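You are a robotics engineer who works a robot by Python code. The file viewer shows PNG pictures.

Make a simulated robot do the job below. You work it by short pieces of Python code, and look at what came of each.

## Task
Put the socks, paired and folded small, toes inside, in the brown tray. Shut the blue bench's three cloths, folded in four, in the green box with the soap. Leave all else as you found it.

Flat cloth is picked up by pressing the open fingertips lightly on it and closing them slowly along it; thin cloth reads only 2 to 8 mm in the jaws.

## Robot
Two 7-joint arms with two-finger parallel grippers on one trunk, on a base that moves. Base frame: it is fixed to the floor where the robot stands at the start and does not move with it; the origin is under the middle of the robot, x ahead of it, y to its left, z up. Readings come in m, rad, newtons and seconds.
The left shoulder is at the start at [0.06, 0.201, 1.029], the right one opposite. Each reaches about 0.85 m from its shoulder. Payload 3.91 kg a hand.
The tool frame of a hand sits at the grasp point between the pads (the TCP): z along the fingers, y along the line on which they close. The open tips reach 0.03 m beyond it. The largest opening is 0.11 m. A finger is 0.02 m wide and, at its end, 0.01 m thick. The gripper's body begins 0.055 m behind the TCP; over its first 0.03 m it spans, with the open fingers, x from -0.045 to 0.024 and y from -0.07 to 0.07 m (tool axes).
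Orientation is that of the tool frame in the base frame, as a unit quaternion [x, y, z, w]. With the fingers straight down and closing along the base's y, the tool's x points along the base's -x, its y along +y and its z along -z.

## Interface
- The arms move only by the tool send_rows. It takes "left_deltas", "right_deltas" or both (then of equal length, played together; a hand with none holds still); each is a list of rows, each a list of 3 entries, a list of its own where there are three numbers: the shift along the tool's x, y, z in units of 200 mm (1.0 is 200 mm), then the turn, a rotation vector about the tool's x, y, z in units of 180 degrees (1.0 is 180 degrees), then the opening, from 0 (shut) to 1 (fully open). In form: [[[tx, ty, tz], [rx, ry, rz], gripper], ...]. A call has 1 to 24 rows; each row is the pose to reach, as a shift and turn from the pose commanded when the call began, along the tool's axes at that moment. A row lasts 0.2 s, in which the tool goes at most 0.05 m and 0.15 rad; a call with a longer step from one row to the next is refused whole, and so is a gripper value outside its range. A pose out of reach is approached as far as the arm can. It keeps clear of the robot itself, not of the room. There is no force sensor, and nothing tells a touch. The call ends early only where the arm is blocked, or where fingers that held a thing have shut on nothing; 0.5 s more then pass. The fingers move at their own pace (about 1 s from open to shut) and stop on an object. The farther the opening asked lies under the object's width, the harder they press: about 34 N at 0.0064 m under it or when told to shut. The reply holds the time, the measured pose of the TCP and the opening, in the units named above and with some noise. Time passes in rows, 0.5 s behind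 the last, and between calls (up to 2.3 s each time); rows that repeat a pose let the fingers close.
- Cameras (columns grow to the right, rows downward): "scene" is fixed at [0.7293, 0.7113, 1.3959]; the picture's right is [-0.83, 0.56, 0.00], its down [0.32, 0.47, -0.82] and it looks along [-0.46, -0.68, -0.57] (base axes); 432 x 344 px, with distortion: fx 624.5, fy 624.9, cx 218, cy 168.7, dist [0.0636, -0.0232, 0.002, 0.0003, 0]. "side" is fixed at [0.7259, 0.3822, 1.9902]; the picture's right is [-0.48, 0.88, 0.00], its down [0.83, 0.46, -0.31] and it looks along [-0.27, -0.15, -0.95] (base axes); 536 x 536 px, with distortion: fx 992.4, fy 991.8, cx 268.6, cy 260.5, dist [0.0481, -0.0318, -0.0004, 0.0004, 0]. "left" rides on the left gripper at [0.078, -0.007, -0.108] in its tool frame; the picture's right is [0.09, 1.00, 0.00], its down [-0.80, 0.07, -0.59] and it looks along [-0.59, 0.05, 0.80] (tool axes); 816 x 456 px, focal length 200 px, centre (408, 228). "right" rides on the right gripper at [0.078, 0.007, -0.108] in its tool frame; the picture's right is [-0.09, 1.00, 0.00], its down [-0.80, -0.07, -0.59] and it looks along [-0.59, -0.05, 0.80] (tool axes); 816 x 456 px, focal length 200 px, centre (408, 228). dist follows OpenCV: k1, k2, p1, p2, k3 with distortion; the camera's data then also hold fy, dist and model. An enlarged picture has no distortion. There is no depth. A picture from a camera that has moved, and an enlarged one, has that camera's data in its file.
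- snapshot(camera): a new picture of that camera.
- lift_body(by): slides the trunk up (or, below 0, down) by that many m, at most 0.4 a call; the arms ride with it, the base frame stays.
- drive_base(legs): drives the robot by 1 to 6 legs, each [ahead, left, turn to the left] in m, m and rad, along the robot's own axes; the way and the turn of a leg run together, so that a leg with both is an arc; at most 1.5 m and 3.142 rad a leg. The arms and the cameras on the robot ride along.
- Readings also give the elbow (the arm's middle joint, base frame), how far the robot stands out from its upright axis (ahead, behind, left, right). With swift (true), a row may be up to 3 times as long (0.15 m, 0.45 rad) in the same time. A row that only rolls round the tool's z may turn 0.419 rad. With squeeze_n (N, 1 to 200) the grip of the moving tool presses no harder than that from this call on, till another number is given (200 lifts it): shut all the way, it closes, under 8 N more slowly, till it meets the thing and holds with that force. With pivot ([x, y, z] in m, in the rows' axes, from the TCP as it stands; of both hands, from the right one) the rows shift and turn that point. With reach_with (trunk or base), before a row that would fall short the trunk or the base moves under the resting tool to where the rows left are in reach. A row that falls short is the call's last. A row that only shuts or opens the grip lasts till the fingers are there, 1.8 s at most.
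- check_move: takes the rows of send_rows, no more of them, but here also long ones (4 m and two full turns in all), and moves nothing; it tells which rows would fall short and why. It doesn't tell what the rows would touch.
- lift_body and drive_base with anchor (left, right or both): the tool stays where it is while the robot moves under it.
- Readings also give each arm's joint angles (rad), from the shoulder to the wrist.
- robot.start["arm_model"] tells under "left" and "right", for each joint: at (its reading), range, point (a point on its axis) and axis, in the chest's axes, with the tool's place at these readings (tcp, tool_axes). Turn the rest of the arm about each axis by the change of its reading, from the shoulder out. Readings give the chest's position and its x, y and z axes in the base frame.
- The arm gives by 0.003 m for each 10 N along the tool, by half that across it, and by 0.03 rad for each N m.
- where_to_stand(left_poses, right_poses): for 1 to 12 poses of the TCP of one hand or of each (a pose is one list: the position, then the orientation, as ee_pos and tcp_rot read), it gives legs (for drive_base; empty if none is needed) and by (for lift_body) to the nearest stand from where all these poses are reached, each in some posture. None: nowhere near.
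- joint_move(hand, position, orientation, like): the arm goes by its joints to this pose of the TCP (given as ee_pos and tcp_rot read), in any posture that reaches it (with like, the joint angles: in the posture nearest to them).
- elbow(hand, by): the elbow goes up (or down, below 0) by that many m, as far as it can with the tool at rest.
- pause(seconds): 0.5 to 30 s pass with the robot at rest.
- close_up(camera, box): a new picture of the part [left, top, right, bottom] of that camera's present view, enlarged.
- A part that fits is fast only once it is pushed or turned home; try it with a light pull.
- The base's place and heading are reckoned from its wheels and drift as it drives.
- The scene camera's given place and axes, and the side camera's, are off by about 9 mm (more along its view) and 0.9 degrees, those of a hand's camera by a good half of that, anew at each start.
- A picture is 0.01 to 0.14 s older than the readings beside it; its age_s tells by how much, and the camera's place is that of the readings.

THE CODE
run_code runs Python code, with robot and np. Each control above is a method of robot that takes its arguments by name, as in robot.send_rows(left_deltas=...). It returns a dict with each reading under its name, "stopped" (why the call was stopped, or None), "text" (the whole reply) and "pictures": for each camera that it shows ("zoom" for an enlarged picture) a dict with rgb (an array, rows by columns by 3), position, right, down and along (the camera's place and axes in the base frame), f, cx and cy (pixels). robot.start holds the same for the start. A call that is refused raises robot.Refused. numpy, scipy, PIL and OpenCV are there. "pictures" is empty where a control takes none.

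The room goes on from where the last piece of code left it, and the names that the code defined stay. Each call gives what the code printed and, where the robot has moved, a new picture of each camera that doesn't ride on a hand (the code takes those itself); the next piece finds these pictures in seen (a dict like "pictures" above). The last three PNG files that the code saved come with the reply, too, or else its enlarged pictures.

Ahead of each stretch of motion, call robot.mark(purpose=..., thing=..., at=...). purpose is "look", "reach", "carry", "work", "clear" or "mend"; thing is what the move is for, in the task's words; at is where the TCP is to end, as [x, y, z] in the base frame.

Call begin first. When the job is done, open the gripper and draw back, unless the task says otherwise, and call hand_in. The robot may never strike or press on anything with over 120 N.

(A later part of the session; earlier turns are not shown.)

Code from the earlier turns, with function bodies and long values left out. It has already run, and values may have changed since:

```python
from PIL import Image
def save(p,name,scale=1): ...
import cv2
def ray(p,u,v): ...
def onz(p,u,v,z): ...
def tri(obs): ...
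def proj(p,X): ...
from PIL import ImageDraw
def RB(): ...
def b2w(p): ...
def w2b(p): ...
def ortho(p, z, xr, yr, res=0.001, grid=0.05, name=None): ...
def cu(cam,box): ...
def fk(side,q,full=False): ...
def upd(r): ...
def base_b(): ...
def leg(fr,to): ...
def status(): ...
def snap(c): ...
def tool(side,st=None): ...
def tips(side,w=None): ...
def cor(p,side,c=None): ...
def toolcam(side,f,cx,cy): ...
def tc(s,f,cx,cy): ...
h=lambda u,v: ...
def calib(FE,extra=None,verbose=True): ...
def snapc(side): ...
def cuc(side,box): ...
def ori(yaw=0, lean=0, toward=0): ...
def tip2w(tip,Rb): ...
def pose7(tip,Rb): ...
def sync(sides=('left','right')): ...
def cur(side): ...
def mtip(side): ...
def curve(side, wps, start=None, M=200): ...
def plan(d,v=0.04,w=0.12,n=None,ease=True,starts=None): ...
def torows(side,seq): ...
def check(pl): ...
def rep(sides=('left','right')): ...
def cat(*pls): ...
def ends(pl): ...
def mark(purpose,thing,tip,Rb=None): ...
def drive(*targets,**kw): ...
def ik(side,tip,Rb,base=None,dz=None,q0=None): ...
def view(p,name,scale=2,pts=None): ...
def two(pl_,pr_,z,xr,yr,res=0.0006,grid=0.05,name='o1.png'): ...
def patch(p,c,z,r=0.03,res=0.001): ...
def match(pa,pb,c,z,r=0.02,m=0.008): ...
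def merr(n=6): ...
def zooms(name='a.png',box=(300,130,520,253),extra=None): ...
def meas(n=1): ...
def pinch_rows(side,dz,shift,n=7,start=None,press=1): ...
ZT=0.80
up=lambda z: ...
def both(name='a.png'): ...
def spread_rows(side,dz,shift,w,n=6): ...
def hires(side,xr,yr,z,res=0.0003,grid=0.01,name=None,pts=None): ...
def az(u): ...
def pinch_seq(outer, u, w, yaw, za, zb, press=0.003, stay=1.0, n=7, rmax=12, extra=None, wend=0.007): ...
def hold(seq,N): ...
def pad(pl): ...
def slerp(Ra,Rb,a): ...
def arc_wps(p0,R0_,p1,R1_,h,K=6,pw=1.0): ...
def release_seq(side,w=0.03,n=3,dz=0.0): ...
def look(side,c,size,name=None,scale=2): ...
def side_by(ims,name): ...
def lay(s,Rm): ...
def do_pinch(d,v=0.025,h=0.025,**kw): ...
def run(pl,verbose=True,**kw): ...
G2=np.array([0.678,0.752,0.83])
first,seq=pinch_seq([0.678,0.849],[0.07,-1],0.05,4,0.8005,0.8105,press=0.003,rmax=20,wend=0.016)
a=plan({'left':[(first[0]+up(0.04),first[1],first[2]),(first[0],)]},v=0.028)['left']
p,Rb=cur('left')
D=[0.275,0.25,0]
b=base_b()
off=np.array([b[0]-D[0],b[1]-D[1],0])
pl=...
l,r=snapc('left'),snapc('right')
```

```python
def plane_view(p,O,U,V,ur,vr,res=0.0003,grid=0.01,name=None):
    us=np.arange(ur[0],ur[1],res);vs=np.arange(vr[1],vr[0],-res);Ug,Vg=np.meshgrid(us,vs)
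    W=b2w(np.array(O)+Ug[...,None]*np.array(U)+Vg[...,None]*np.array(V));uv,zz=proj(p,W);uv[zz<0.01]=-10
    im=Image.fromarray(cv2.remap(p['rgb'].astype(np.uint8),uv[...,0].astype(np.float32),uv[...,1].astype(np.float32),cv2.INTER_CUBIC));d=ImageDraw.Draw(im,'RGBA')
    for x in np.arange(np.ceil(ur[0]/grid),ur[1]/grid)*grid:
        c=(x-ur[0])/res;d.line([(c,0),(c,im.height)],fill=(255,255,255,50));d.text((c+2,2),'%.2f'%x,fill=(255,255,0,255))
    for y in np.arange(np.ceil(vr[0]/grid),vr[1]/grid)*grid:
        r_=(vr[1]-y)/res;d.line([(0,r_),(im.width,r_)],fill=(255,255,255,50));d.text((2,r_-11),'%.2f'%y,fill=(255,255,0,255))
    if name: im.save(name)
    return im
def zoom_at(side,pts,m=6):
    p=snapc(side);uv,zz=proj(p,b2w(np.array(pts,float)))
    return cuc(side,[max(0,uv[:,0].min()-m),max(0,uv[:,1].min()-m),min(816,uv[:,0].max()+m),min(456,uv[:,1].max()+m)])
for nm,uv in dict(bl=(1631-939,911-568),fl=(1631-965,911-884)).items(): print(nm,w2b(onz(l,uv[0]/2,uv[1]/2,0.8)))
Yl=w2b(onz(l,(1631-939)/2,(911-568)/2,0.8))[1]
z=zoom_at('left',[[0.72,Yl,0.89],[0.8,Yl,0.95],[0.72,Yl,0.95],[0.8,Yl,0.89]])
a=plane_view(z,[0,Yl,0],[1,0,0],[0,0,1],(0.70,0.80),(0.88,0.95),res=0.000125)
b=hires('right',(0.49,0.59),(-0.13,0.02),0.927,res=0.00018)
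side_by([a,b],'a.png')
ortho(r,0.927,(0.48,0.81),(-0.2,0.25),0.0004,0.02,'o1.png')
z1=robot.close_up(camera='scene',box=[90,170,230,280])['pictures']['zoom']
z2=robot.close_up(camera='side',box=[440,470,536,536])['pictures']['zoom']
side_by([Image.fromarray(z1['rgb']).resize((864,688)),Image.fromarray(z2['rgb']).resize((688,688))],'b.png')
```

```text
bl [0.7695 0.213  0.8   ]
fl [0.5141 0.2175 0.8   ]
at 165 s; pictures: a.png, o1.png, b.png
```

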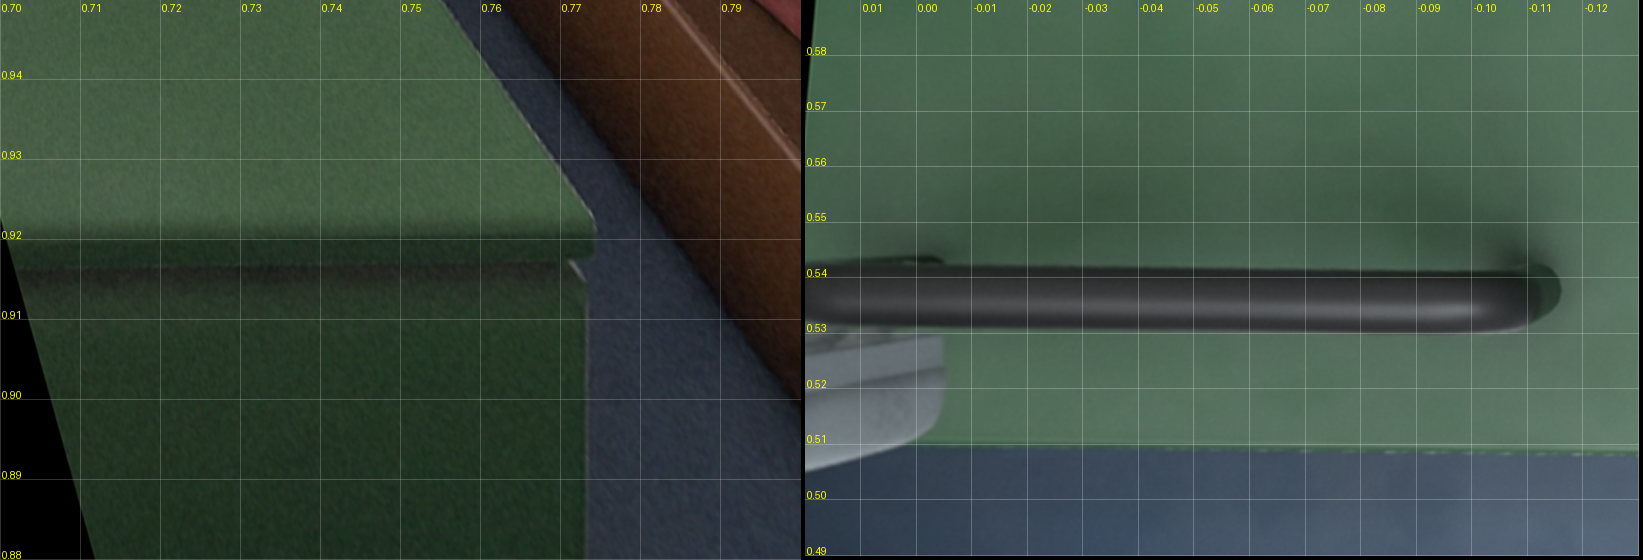

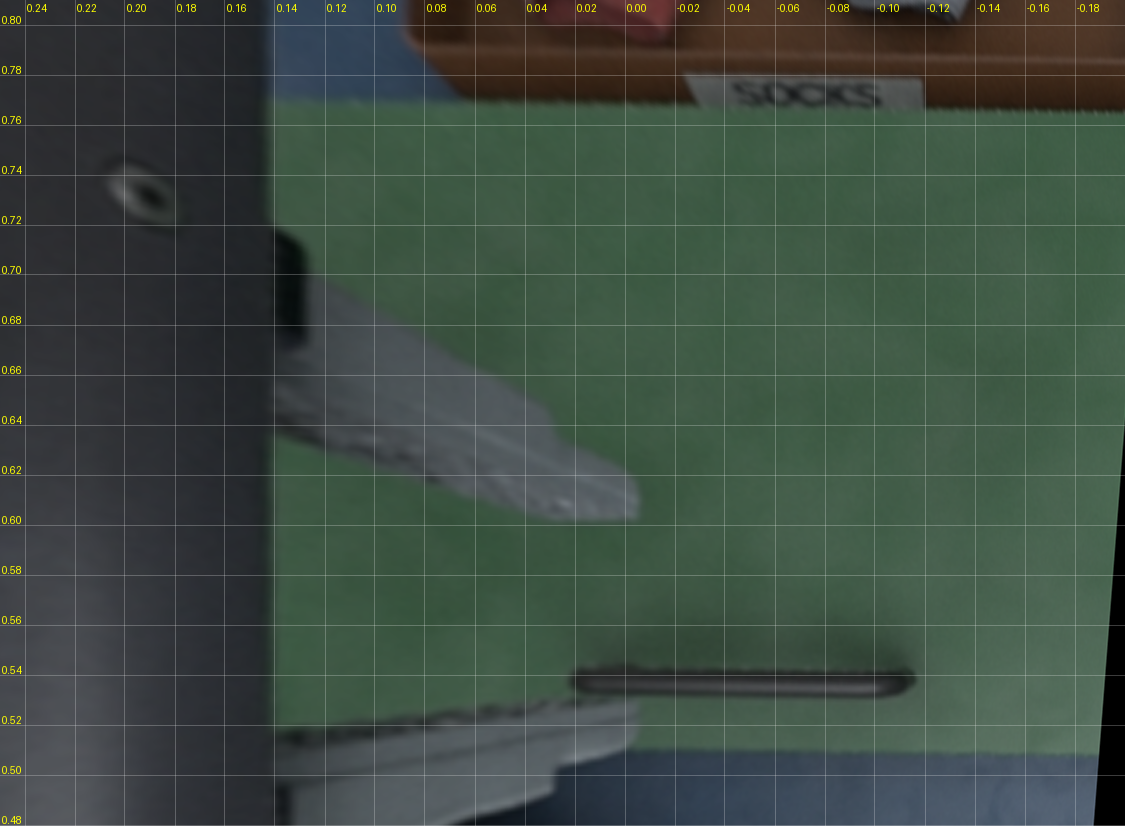

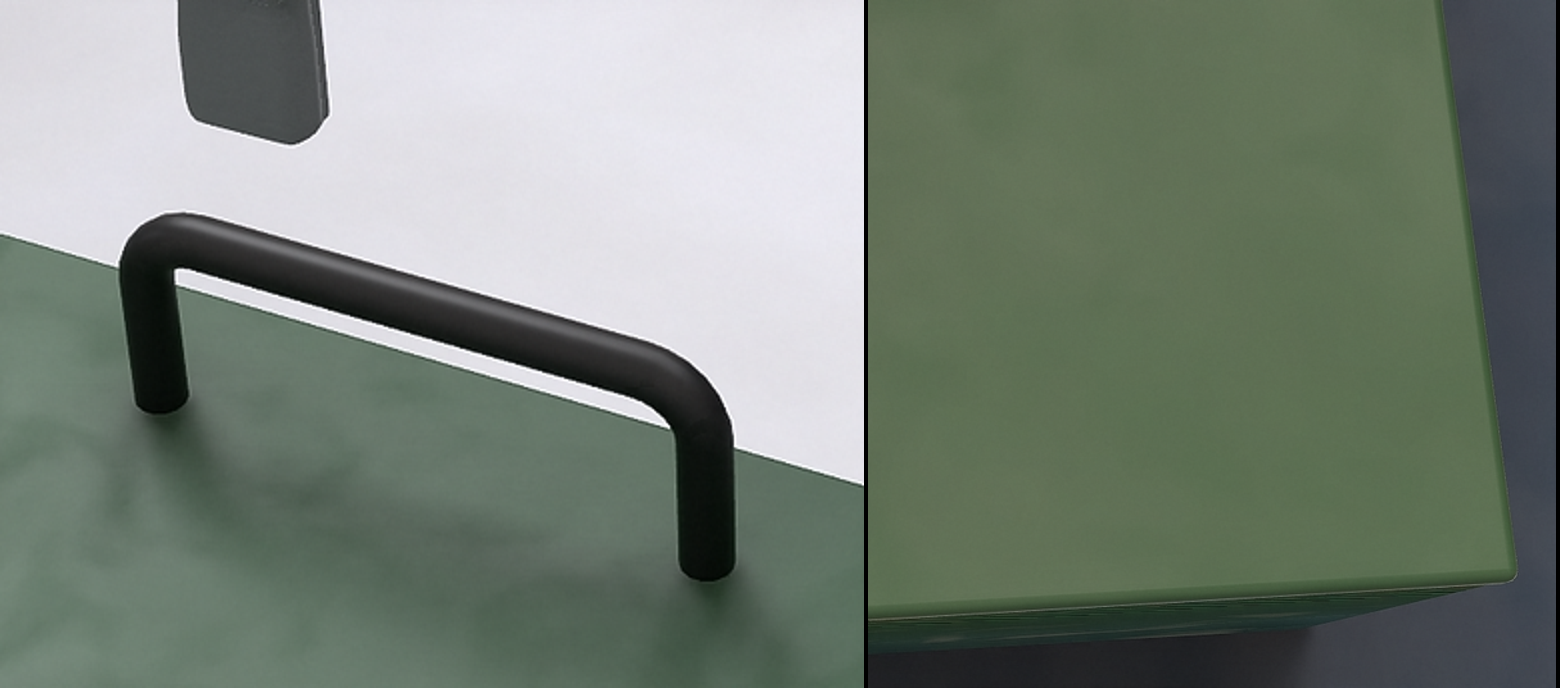

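```python
fa,fb=onz(z1,162/864*432,402/688*344,0.921),onz(z1,707/864*432,567/688*344,0.921)
print(z1['rgb'].shape,np.linalg.norm(fa-fb))
o,d=ray(z1,420/864*432,303/688*344);nrm=np.cross(fb-fa,[0,0,1]);t=(fa-o)@nrm/(d@nrm);barh=(o+t*d)[2]-0.921;print('bar above lid',barh)
HG=np.array([0.769,-0.056,0.920]);BAR=np.array([0.5385,-0.056,0.925+barh])
BY=-0.6 # box yaw, deg
def lidpose(th,phi,depth=0.022,yaw=90):
    a=np.radians(th);v=BAR-HG;x=v[0]*np.cos(a)+v[2]*np.sin(a);z=-v[0]*np.sin(a)+v[2]*np.cos(a)
    p=HG+np.array([x*np.cos(np.radians(BY)),x*np.sin(np.radians(BY)),z]);Rb=ori(yaw+BY,phi,180+BY)
    return p+Rb[:,2]*depth,Rb
phi=lambda th:min(12,th*0.5)
p,Rb=lidpose(0,0)
chk={'right':[(*lidpose(t,phi(t)),0) for t in range(0,111,5)]};check(chk)
mark('reach','green box lid',p)
a=plan({'right':[(p+up(0.045),Rb,0.036),(p,Rb,0.036)]},v=0.025)['right']
run({'right':a+[(p,Rb,0.018),(p,Rb,0),(p,Rb,0),(p,Rb,0)]},squeeze_n=15)
look('right',BAR,0.16,'a.png');
```

```text
(343, 432, 3) 0.1117376771143603
bar above lid 0.042509512430616625
check 23 rows: every row is in reach
 t169.7 right tip [ 0.5383 -0.0536  0.945 ] err mm [-0.3  0.  -0.5] rot 0.0021 w 0.0098 chest z 1.1335
at 170 s; pictures: scene, side, a.png
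```

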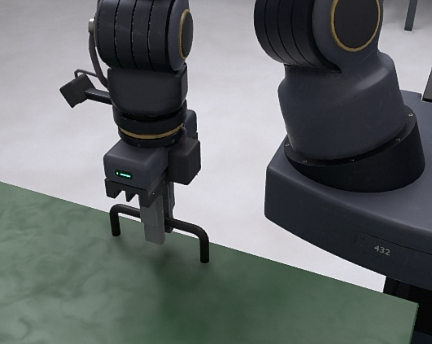

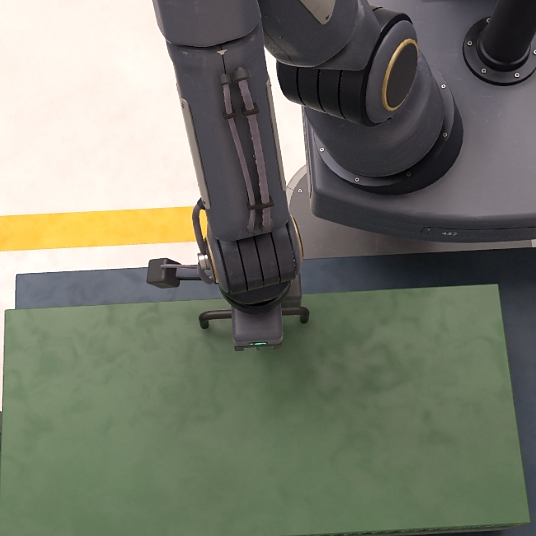

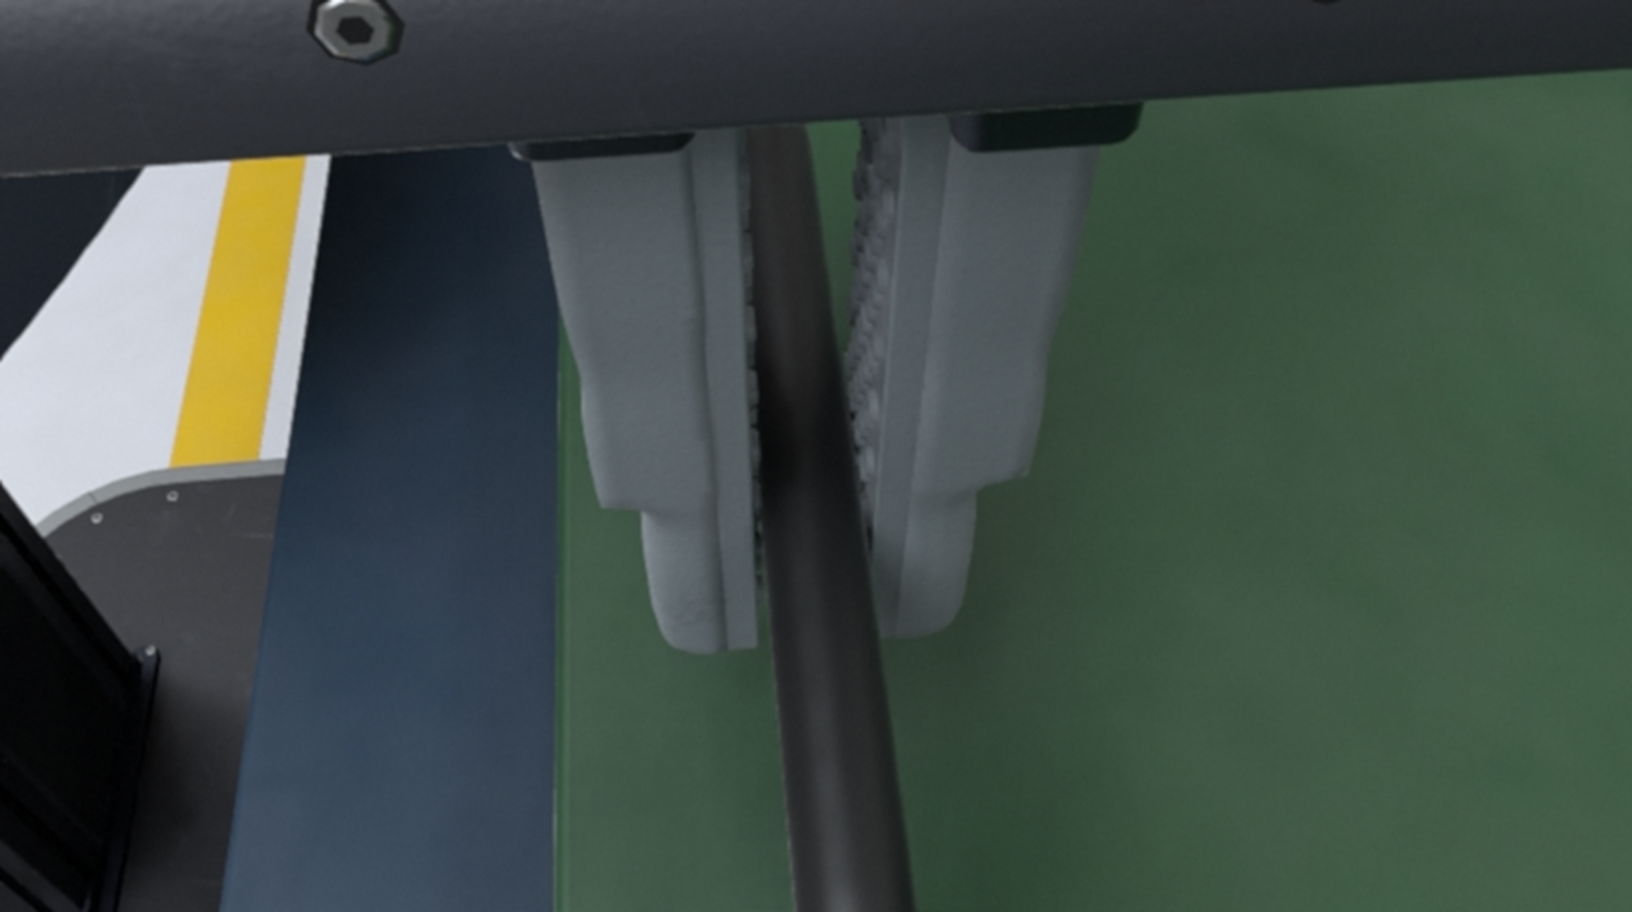

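```python
def lidrows(t0,t1,step=5,ph=None):
    ph=ph or phi;n=max(3,int(np.ceil(abs(t1-t0)/step))+1);vel=np.ones(n);vel[0]=.5;vel[-1]=.4
    ts=t0+(t1-t0)*np.cumsum(vel)/vel.sum()
    return {'right':[(*lidpose(t,ph(t)),0) for t in ts]}
mark('work','green box lid',*lidpose(100,12))
run(lidrows(0,35))
l,r=both('a.png')
```

```text
t171.8 right tip [ 0.6005 -0.0547  1.0696] err mm [-2.3 -0.4 -0. ] rot 0.0087 w 0.01 chest z 1.1335
at 172 s; pictures: scene, side, a.png
```

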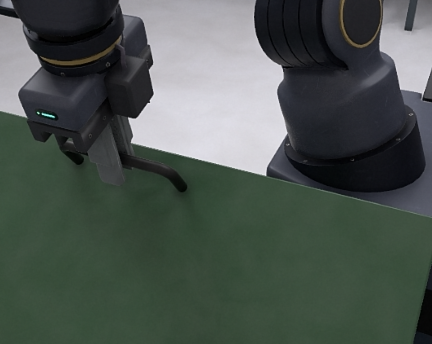

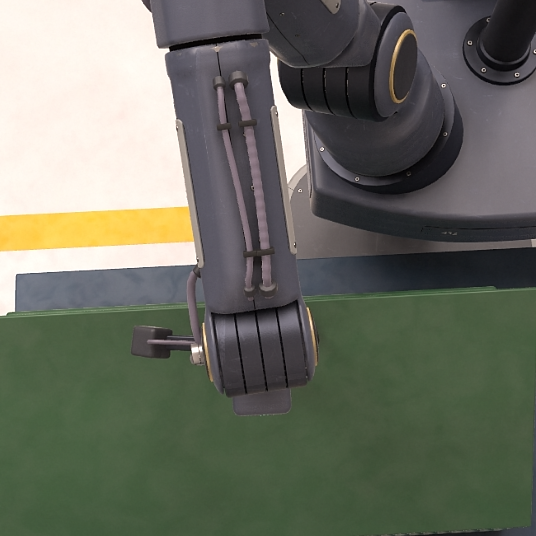

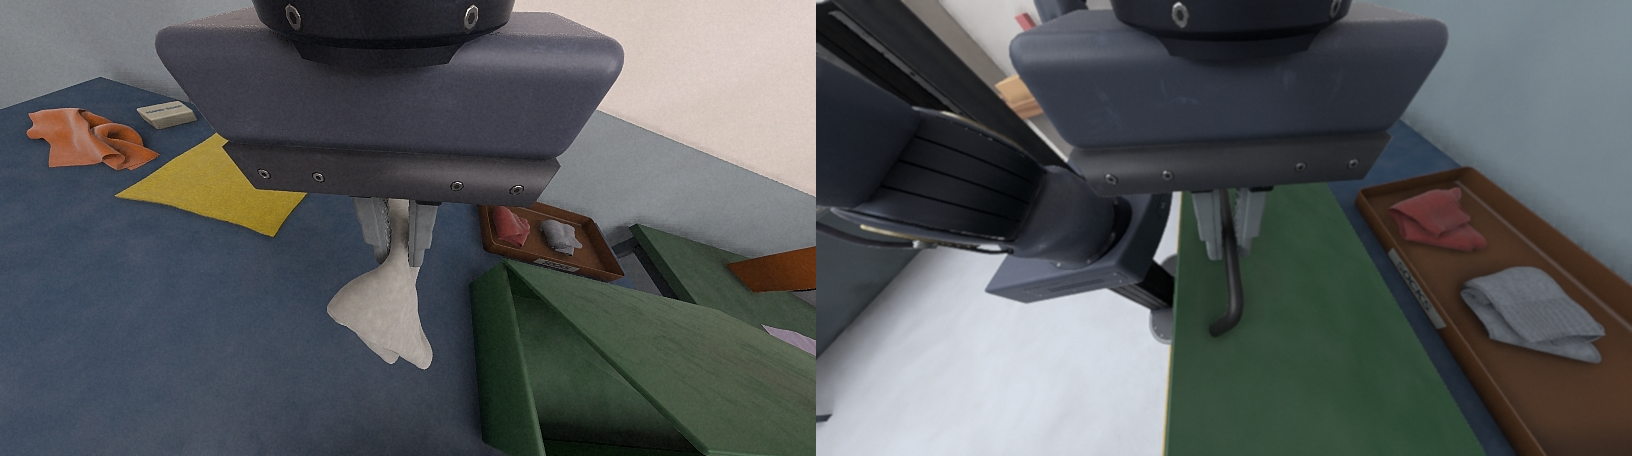

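```python
HG=np.array([0.769,-0.056,0.923])
run(lidrows(35,88))
def lidview(name='b.png'):
    p=snapc('left');plane_view(p,[0,0.216,0],[1,0,0],[0,0,1],(0.48,0.98),(0.79,1.22),res=0.0005,grid=0.05,name=name)
l,r=both('a.png');lidview()
```

```text
t174.6 right tip [ 0.801  -0.0578  1.135 ] err mm [ 0.1 -1.5  1.6] rot 0.0054 w 0.01 chest z 1.1332
at 175 s; pictures: scene, side, a.png, b.png
```

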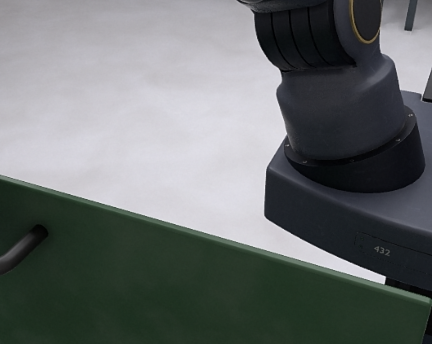

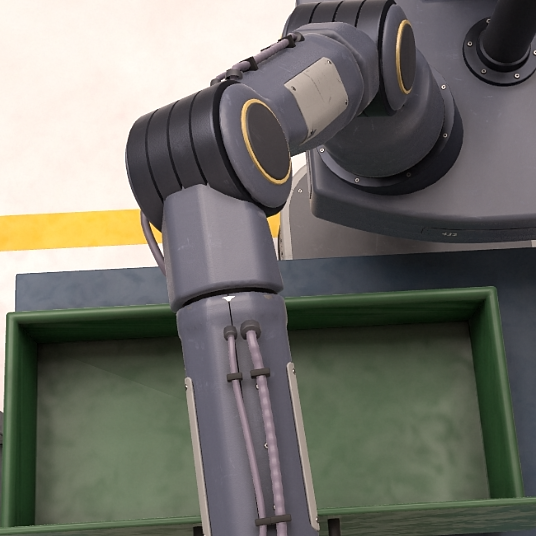

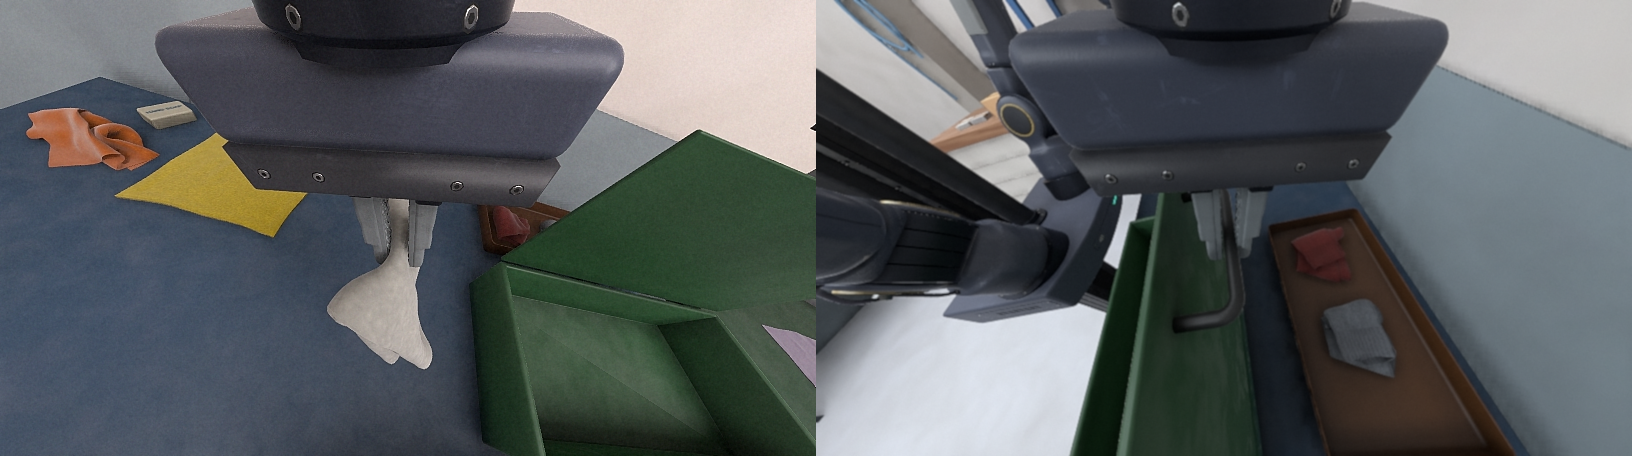

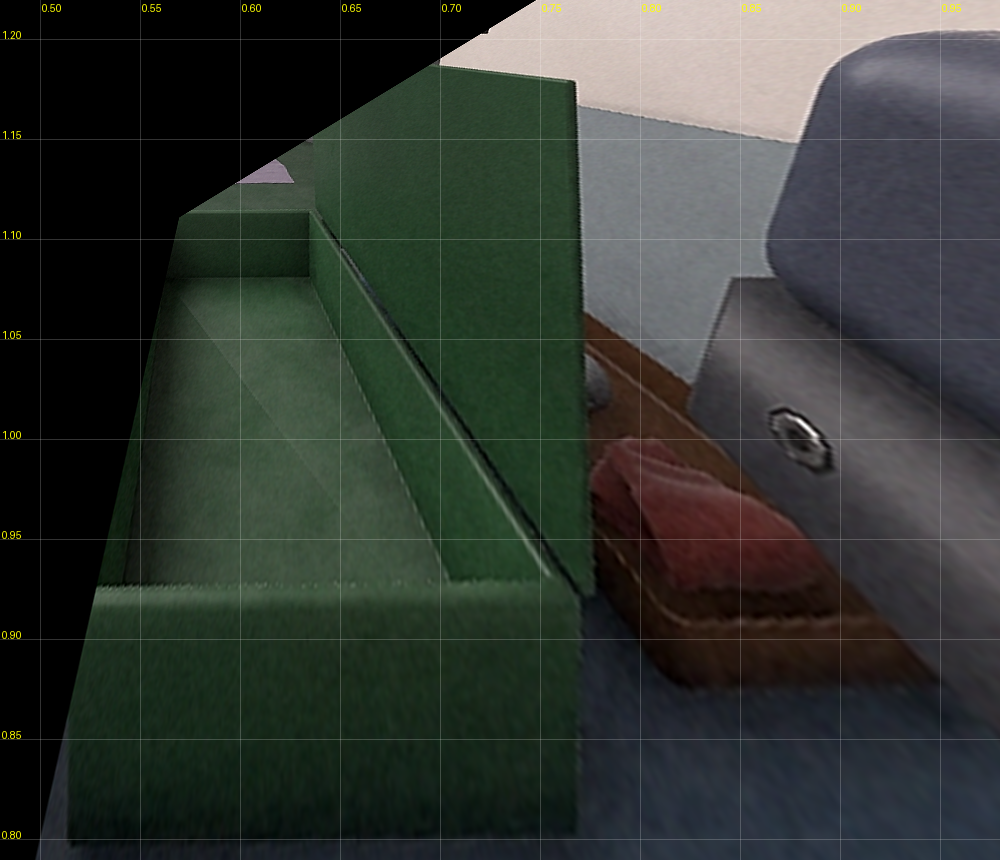

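```python
HG=np.array([0.7695,-0.056,0.9235])
def loose(ts,w=0.028): return {'right':[(*lidpose(t,12),w) for t in ts]}
run(loose([88,88,90,92,94]))
def barpos():
    p=snapc('right');tp,Rm=tool('right')
    z=cuc('right',[330,140,480,290]);return Image.fromarray(z['rgb']).rotate(180)
def lidang(name='b.png'):
    p=snapc('left');a=plane_view(p,[0,0.216,0],[1,0,0],[0,0,1],(0.70,0.92),(0.90,1.2),res=0.0005,grid=0.02);side_by([a,barpos()],name)
lidang()
```

```text
t176.0 right tip [ 0.8253 -0.0582  1.1288] err mm [ 0.4 -1.6 -0.6] rot 0.0082 w 0.028 chest z 1.1332
at 176 s; pictures: scene, side, b.png
```

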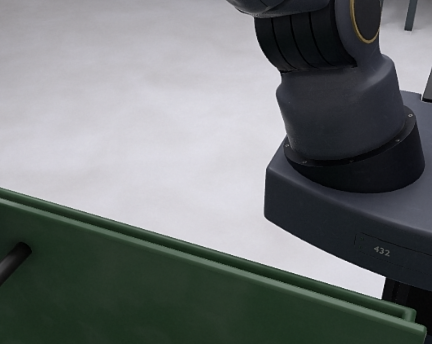

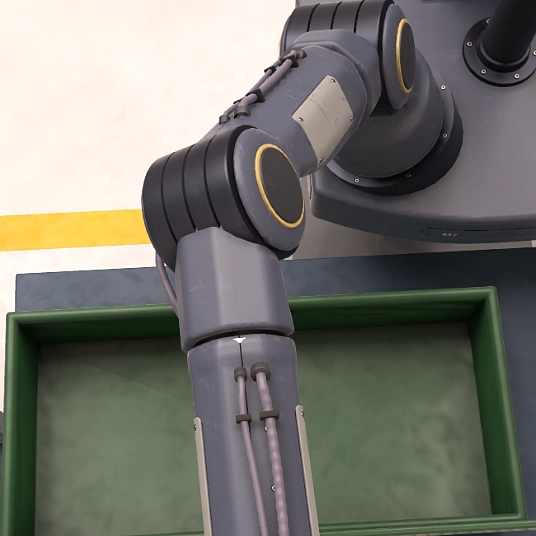

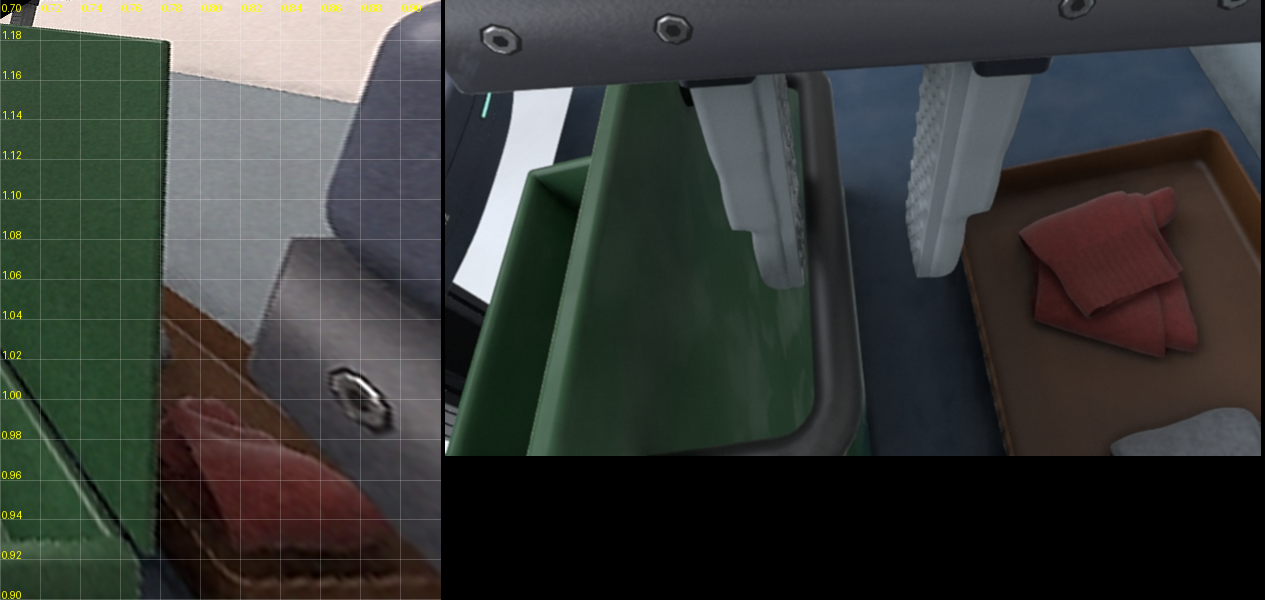

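```python
run(loose([95.5,97,98.5,99.5]));lidang()
```

```text
t177.2 right tip [ 0.8474 -0.0581  1.1221] err mm [ 0.9 -1.3 -0.5] rot 0.0062 w 0.028 chest z 1.1332
at 177 s; pictures: scene, side, b.png
```

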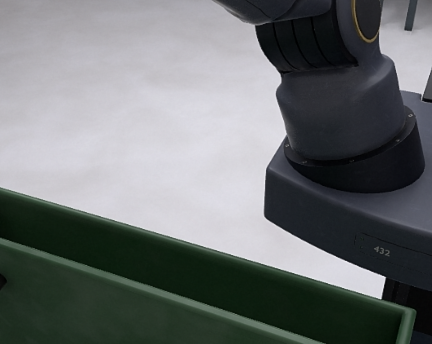

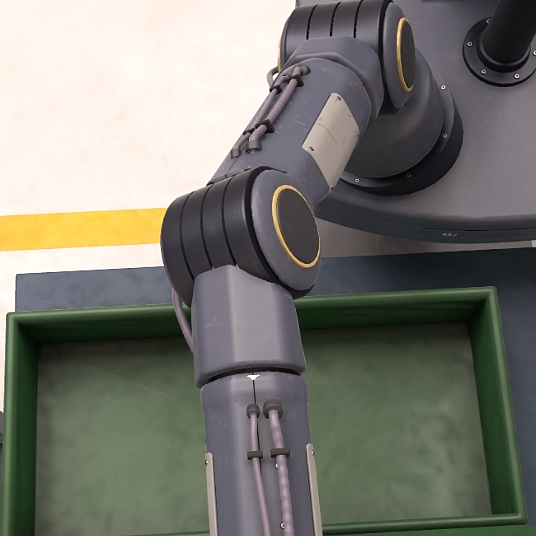

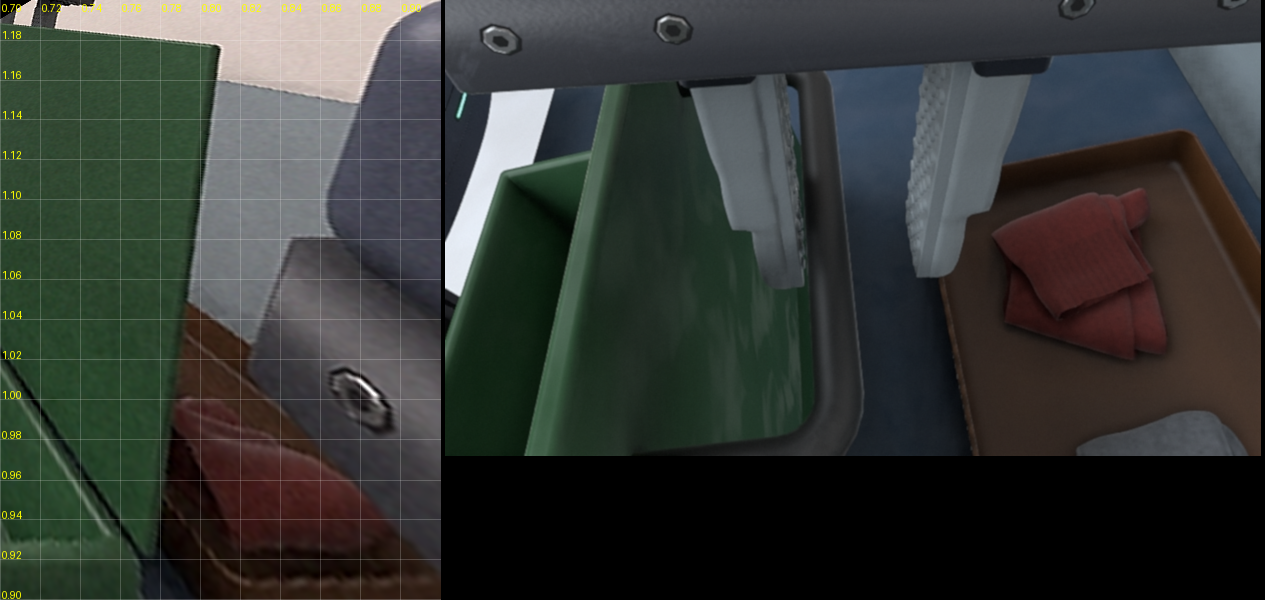

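```python
mark('clear','green box lid',[0.85,-0.2,1.24])
run(loose([97.5,97.5]));lidang()
```

```text
t177.9 right tip [ 0.8397 -0.058   1.1248] err mm [ 1.  -1.2 -0.5] rot 0.0062 w 0.0278 chest z 1.1332
at 178 s; pictures: scene, side, b.png
```

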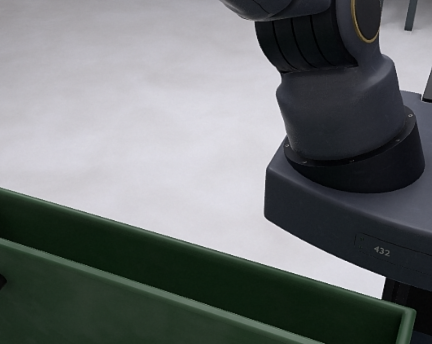

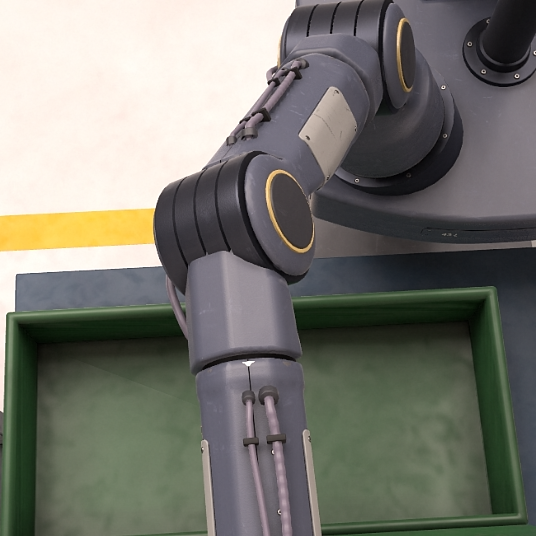

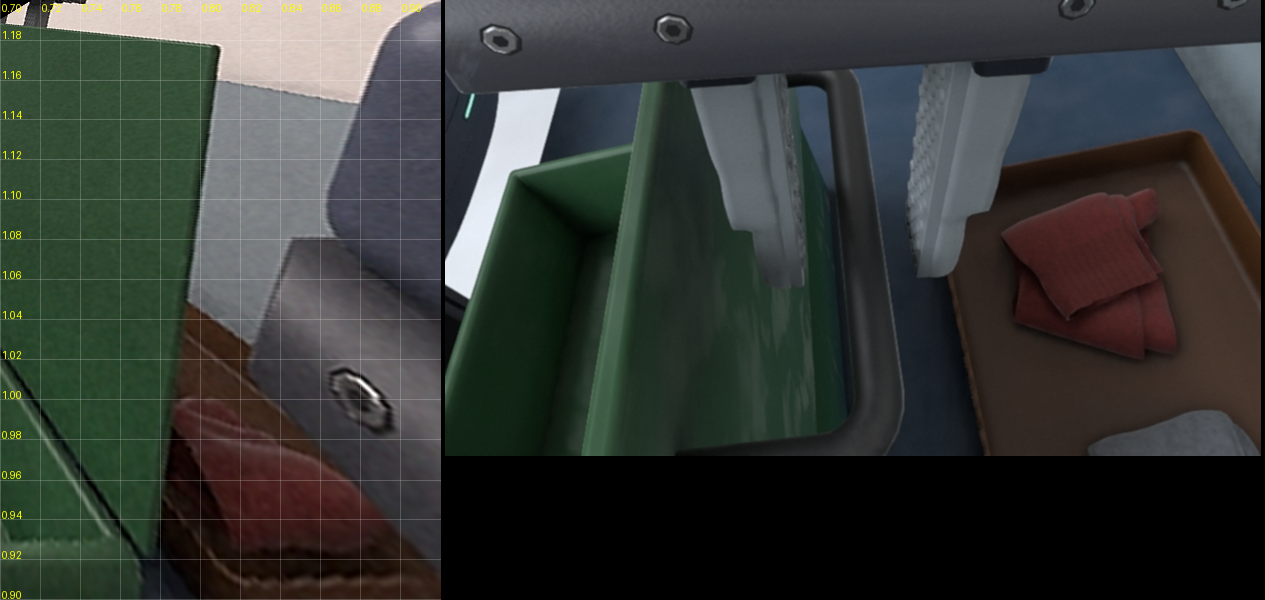

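```python
p,Rb=cur('right');pl_,Rl=cur('left')
Rlay=ori(3,15,-90)
mark('carry','white cloth',[0.675,0.112,0.817])
pl=plan({'right':[(p-Rb[:,2]*0.045,ori(90,10,180)),([0.835,-0.065,1.212],ori(90,3,180)),([0.74,-0.13,1.215],ori(90)),([0.63,-0.24,1.12],ori(90),0.036)],
         'left':[(pl_,),(pl_,),([0.668,0.36,1.065],Rlay),([0.675,0.12,1.06],Rlay)]},v=0.04)
run(pl)
l,r=both('a.png')
ortho(l,0.92,(0.48,0.81),(-0.36,0.25),0.0005,0.05,'o1.png')
```

```text
t181.6 right tip [ 0.6313 -0.2407  1.119 ] err mm [ 1.3 -0.7 -1. ] rot 0.0046 w 0.0348 chest z 1.1332
 t181.6 left tip [0.6748 0.1196 1.0596] err mm [-0.2 -0.4 -0.4] rot 0.0031 w 0.0136 chest z 1.1332
at 182 s; pictures: scene, side, a.png, o1.png
```

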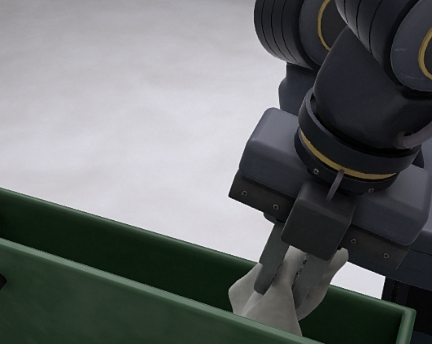

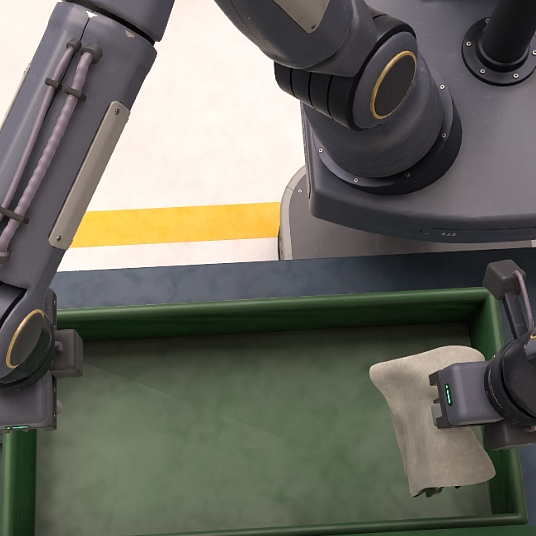

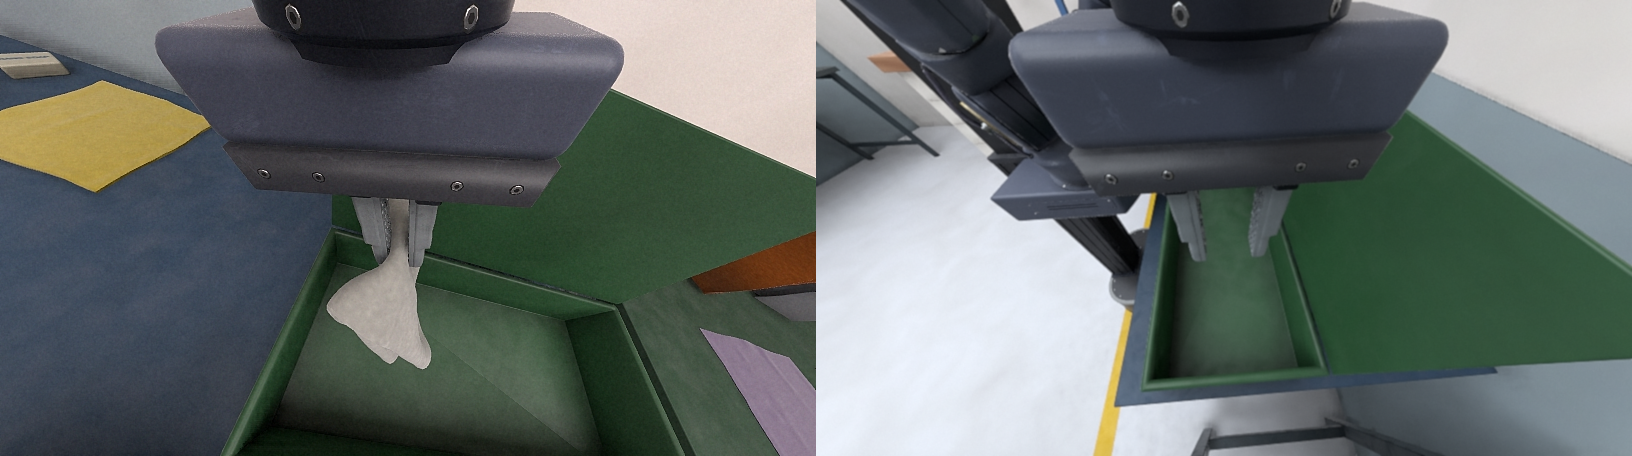

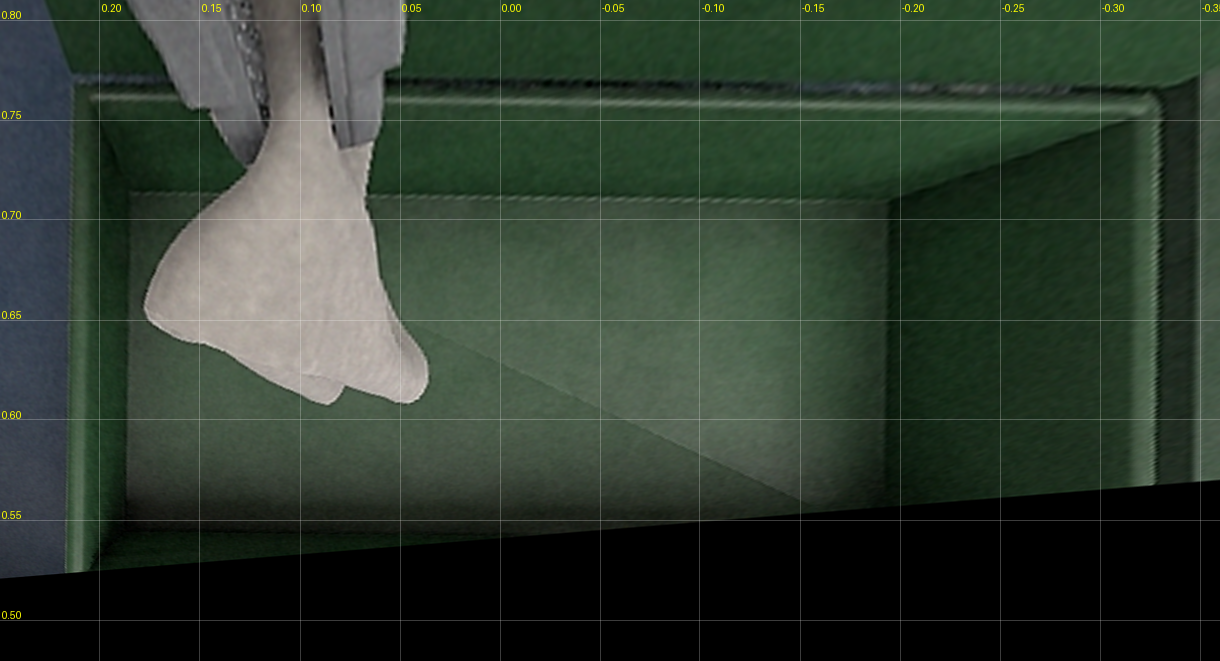

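```python
print(l['position'],w2b(l['position']))
ZB=0.812
E=np.array([0.672,0.112,0.823]);Re=ori(3,13,-90)
pl=plan({'left':[([0.672,0.045,0.975],ori(3,20,-90)),([0.672,0.035,0.925],ori(3,20,-90))]},v=0.035);e=ends(pl)
pl=cat(pl,plan({'left':[([0.672,0.055,0.885],),([0.672,0.085,0.848],ori(3,17,-90)),(E,Re)]},v=0.02,starts=e))
run(pl)
look('left',[0.67,0.07,0.82],0.3,'a.png');
```

```text
[0.4324 0.4346 1.2006] [0.5967 0.1405 1.2006]
 t187.0 left tip [0.6721 0.1104 0.825 ] err mm [ 0.1 -1.6  2. ] rot 0.0095 w 0.0132 chest z 1.1333
at 187 s; pictures: scene, side, a.png
```

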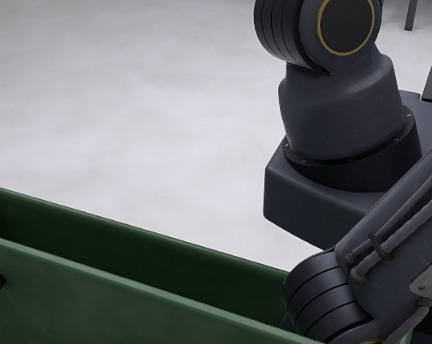

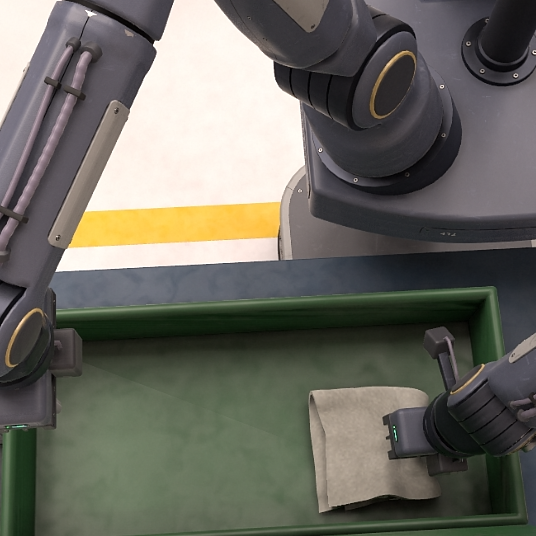

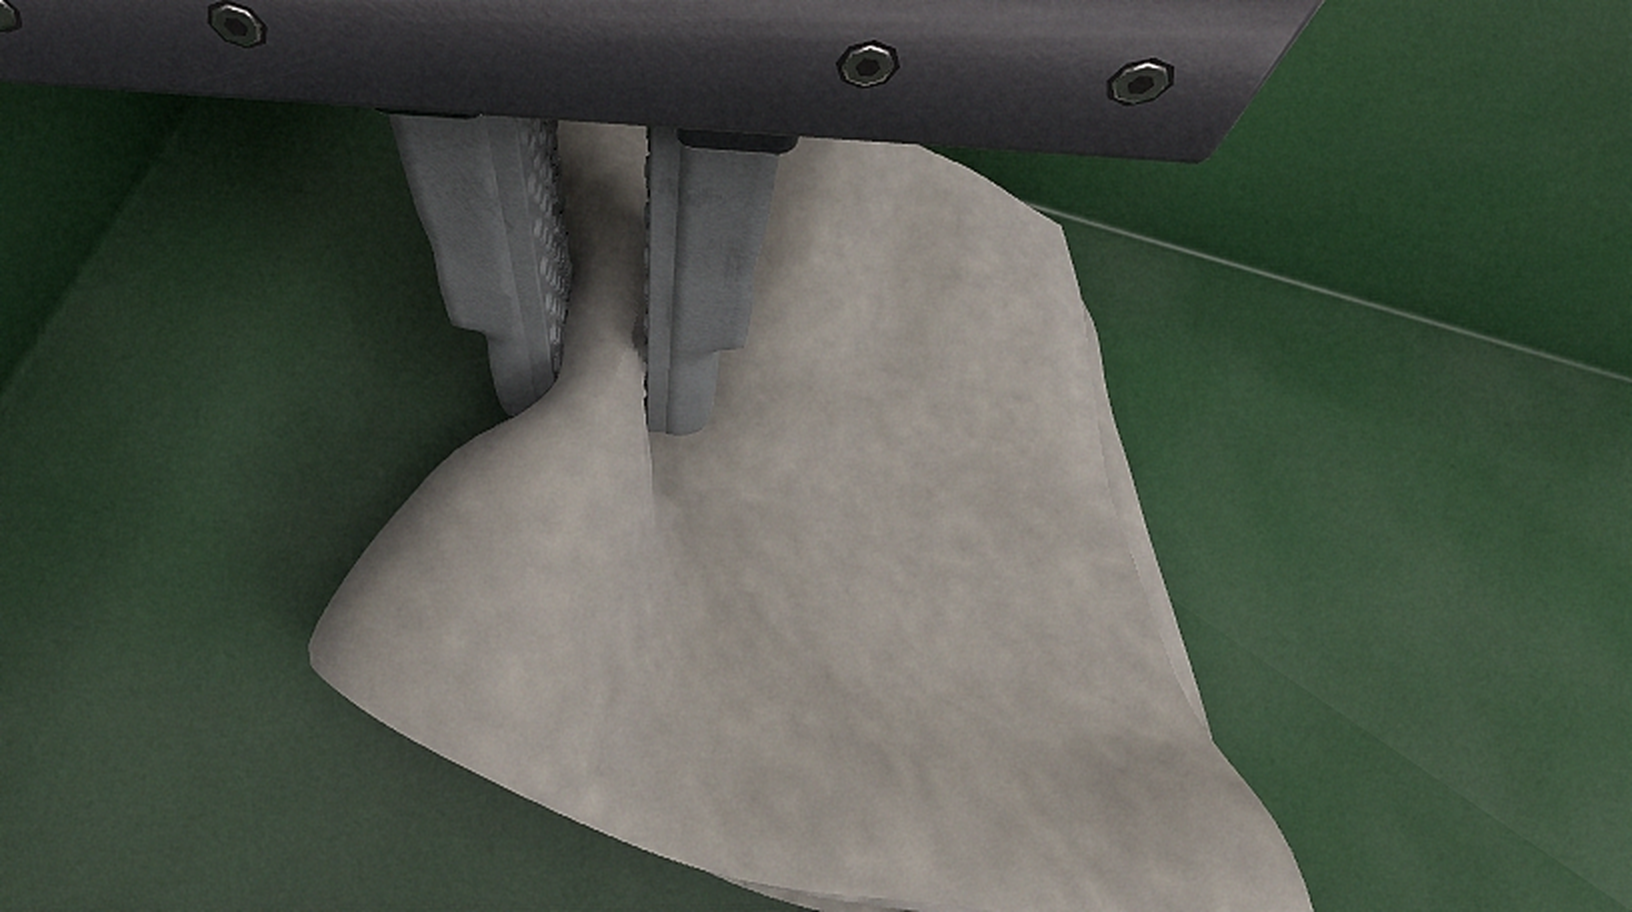

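```python
import inspect
print(status())
```

```text
t 187.0 stopped None base [ 0.2738  0.2554 -0.0018] chest z 1.1333
  left [0.672  0.1174 0.8542] w 0.0132 q [-0.616, 1.197, 0.01, 1.621, -0.274, 0.4, 0.925] elb [0.5909 0.3248 1.312 ]
  right [ 0.6307 -0.2412  1.1492] w 0.0348 q [0.723, 0.131, 0.155, 1.529, -0.321, 1.304, -2.084] elb [ 0.3669 -0.0918  1.438 ]
None
at 187 s; pictures: none, as the robot has not moved
```

```python
p,Rb=cur('left');print(p,Rb[:,2])
mark('clear','white cloth',[0.66,0.12,1.02])
rel=[(p+np.array([0,0.002,0.002]),Rb,0.022),(p+np.array([0,0.004,0.003]),Rb,0.032),(p+np.array([0,0.005,0.004]),Rb,0.036),(p+np.array([0,0.005,0.005]),Rb,0.036)]
a={'left':rel}
b=plan({'left':[(p+np.array([0,0.010,0.04]),Rb,0.036),(np.array([0.668,0.118,0.95]),ori(3,6,-90),0.036),(np.array([0.655,0.125,1.03]),ori(3,0,0),0.036)]},v=0.035,starts={'left':rel[-1]})
r=run(cat(a,b),squeeze_n=200)
status()
pl_=snapc('left');view(pl_,'a.png')
z=robot.close_up(camera='side',box=[0,0,536,536]) if False else None
Image.fromarray(robot.snapshot(camera='side')['pictures']['side']['rgb']).resize((1072,1072),Image.LANCZOS).save('b.png')
```

```text
[0.672 0.112 0.823] [ 0.     -0.225  -0.9744]
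 t189.9 left tip [0.6544 0.1251 1.0306] err mm [-0.6  0.1  0.6] rot 0.0026 w 0.0362 chest z 1.1334
t 189.9 stopped None base [ 0.2738  0.2554 -0.0018] chest z 1.1334
  left [0.6543 0.1251 1.0606] w 0.0362 q [-0.833, 0.827, 0.005, 1.508, -0.269, 1.084, 1.047] elb [0.5016 0.3592 1.412 ]
  right [ 0.631  -0.2411  1.1492] w 0.0348 q [0.723, 0.131, 0.155, 1.527, -0.321, 1.304, -2.084] elb [ 0.3678 -0.0923  1.438 ]
at 190 s; pictures: scene, side, a.png, b.png
```

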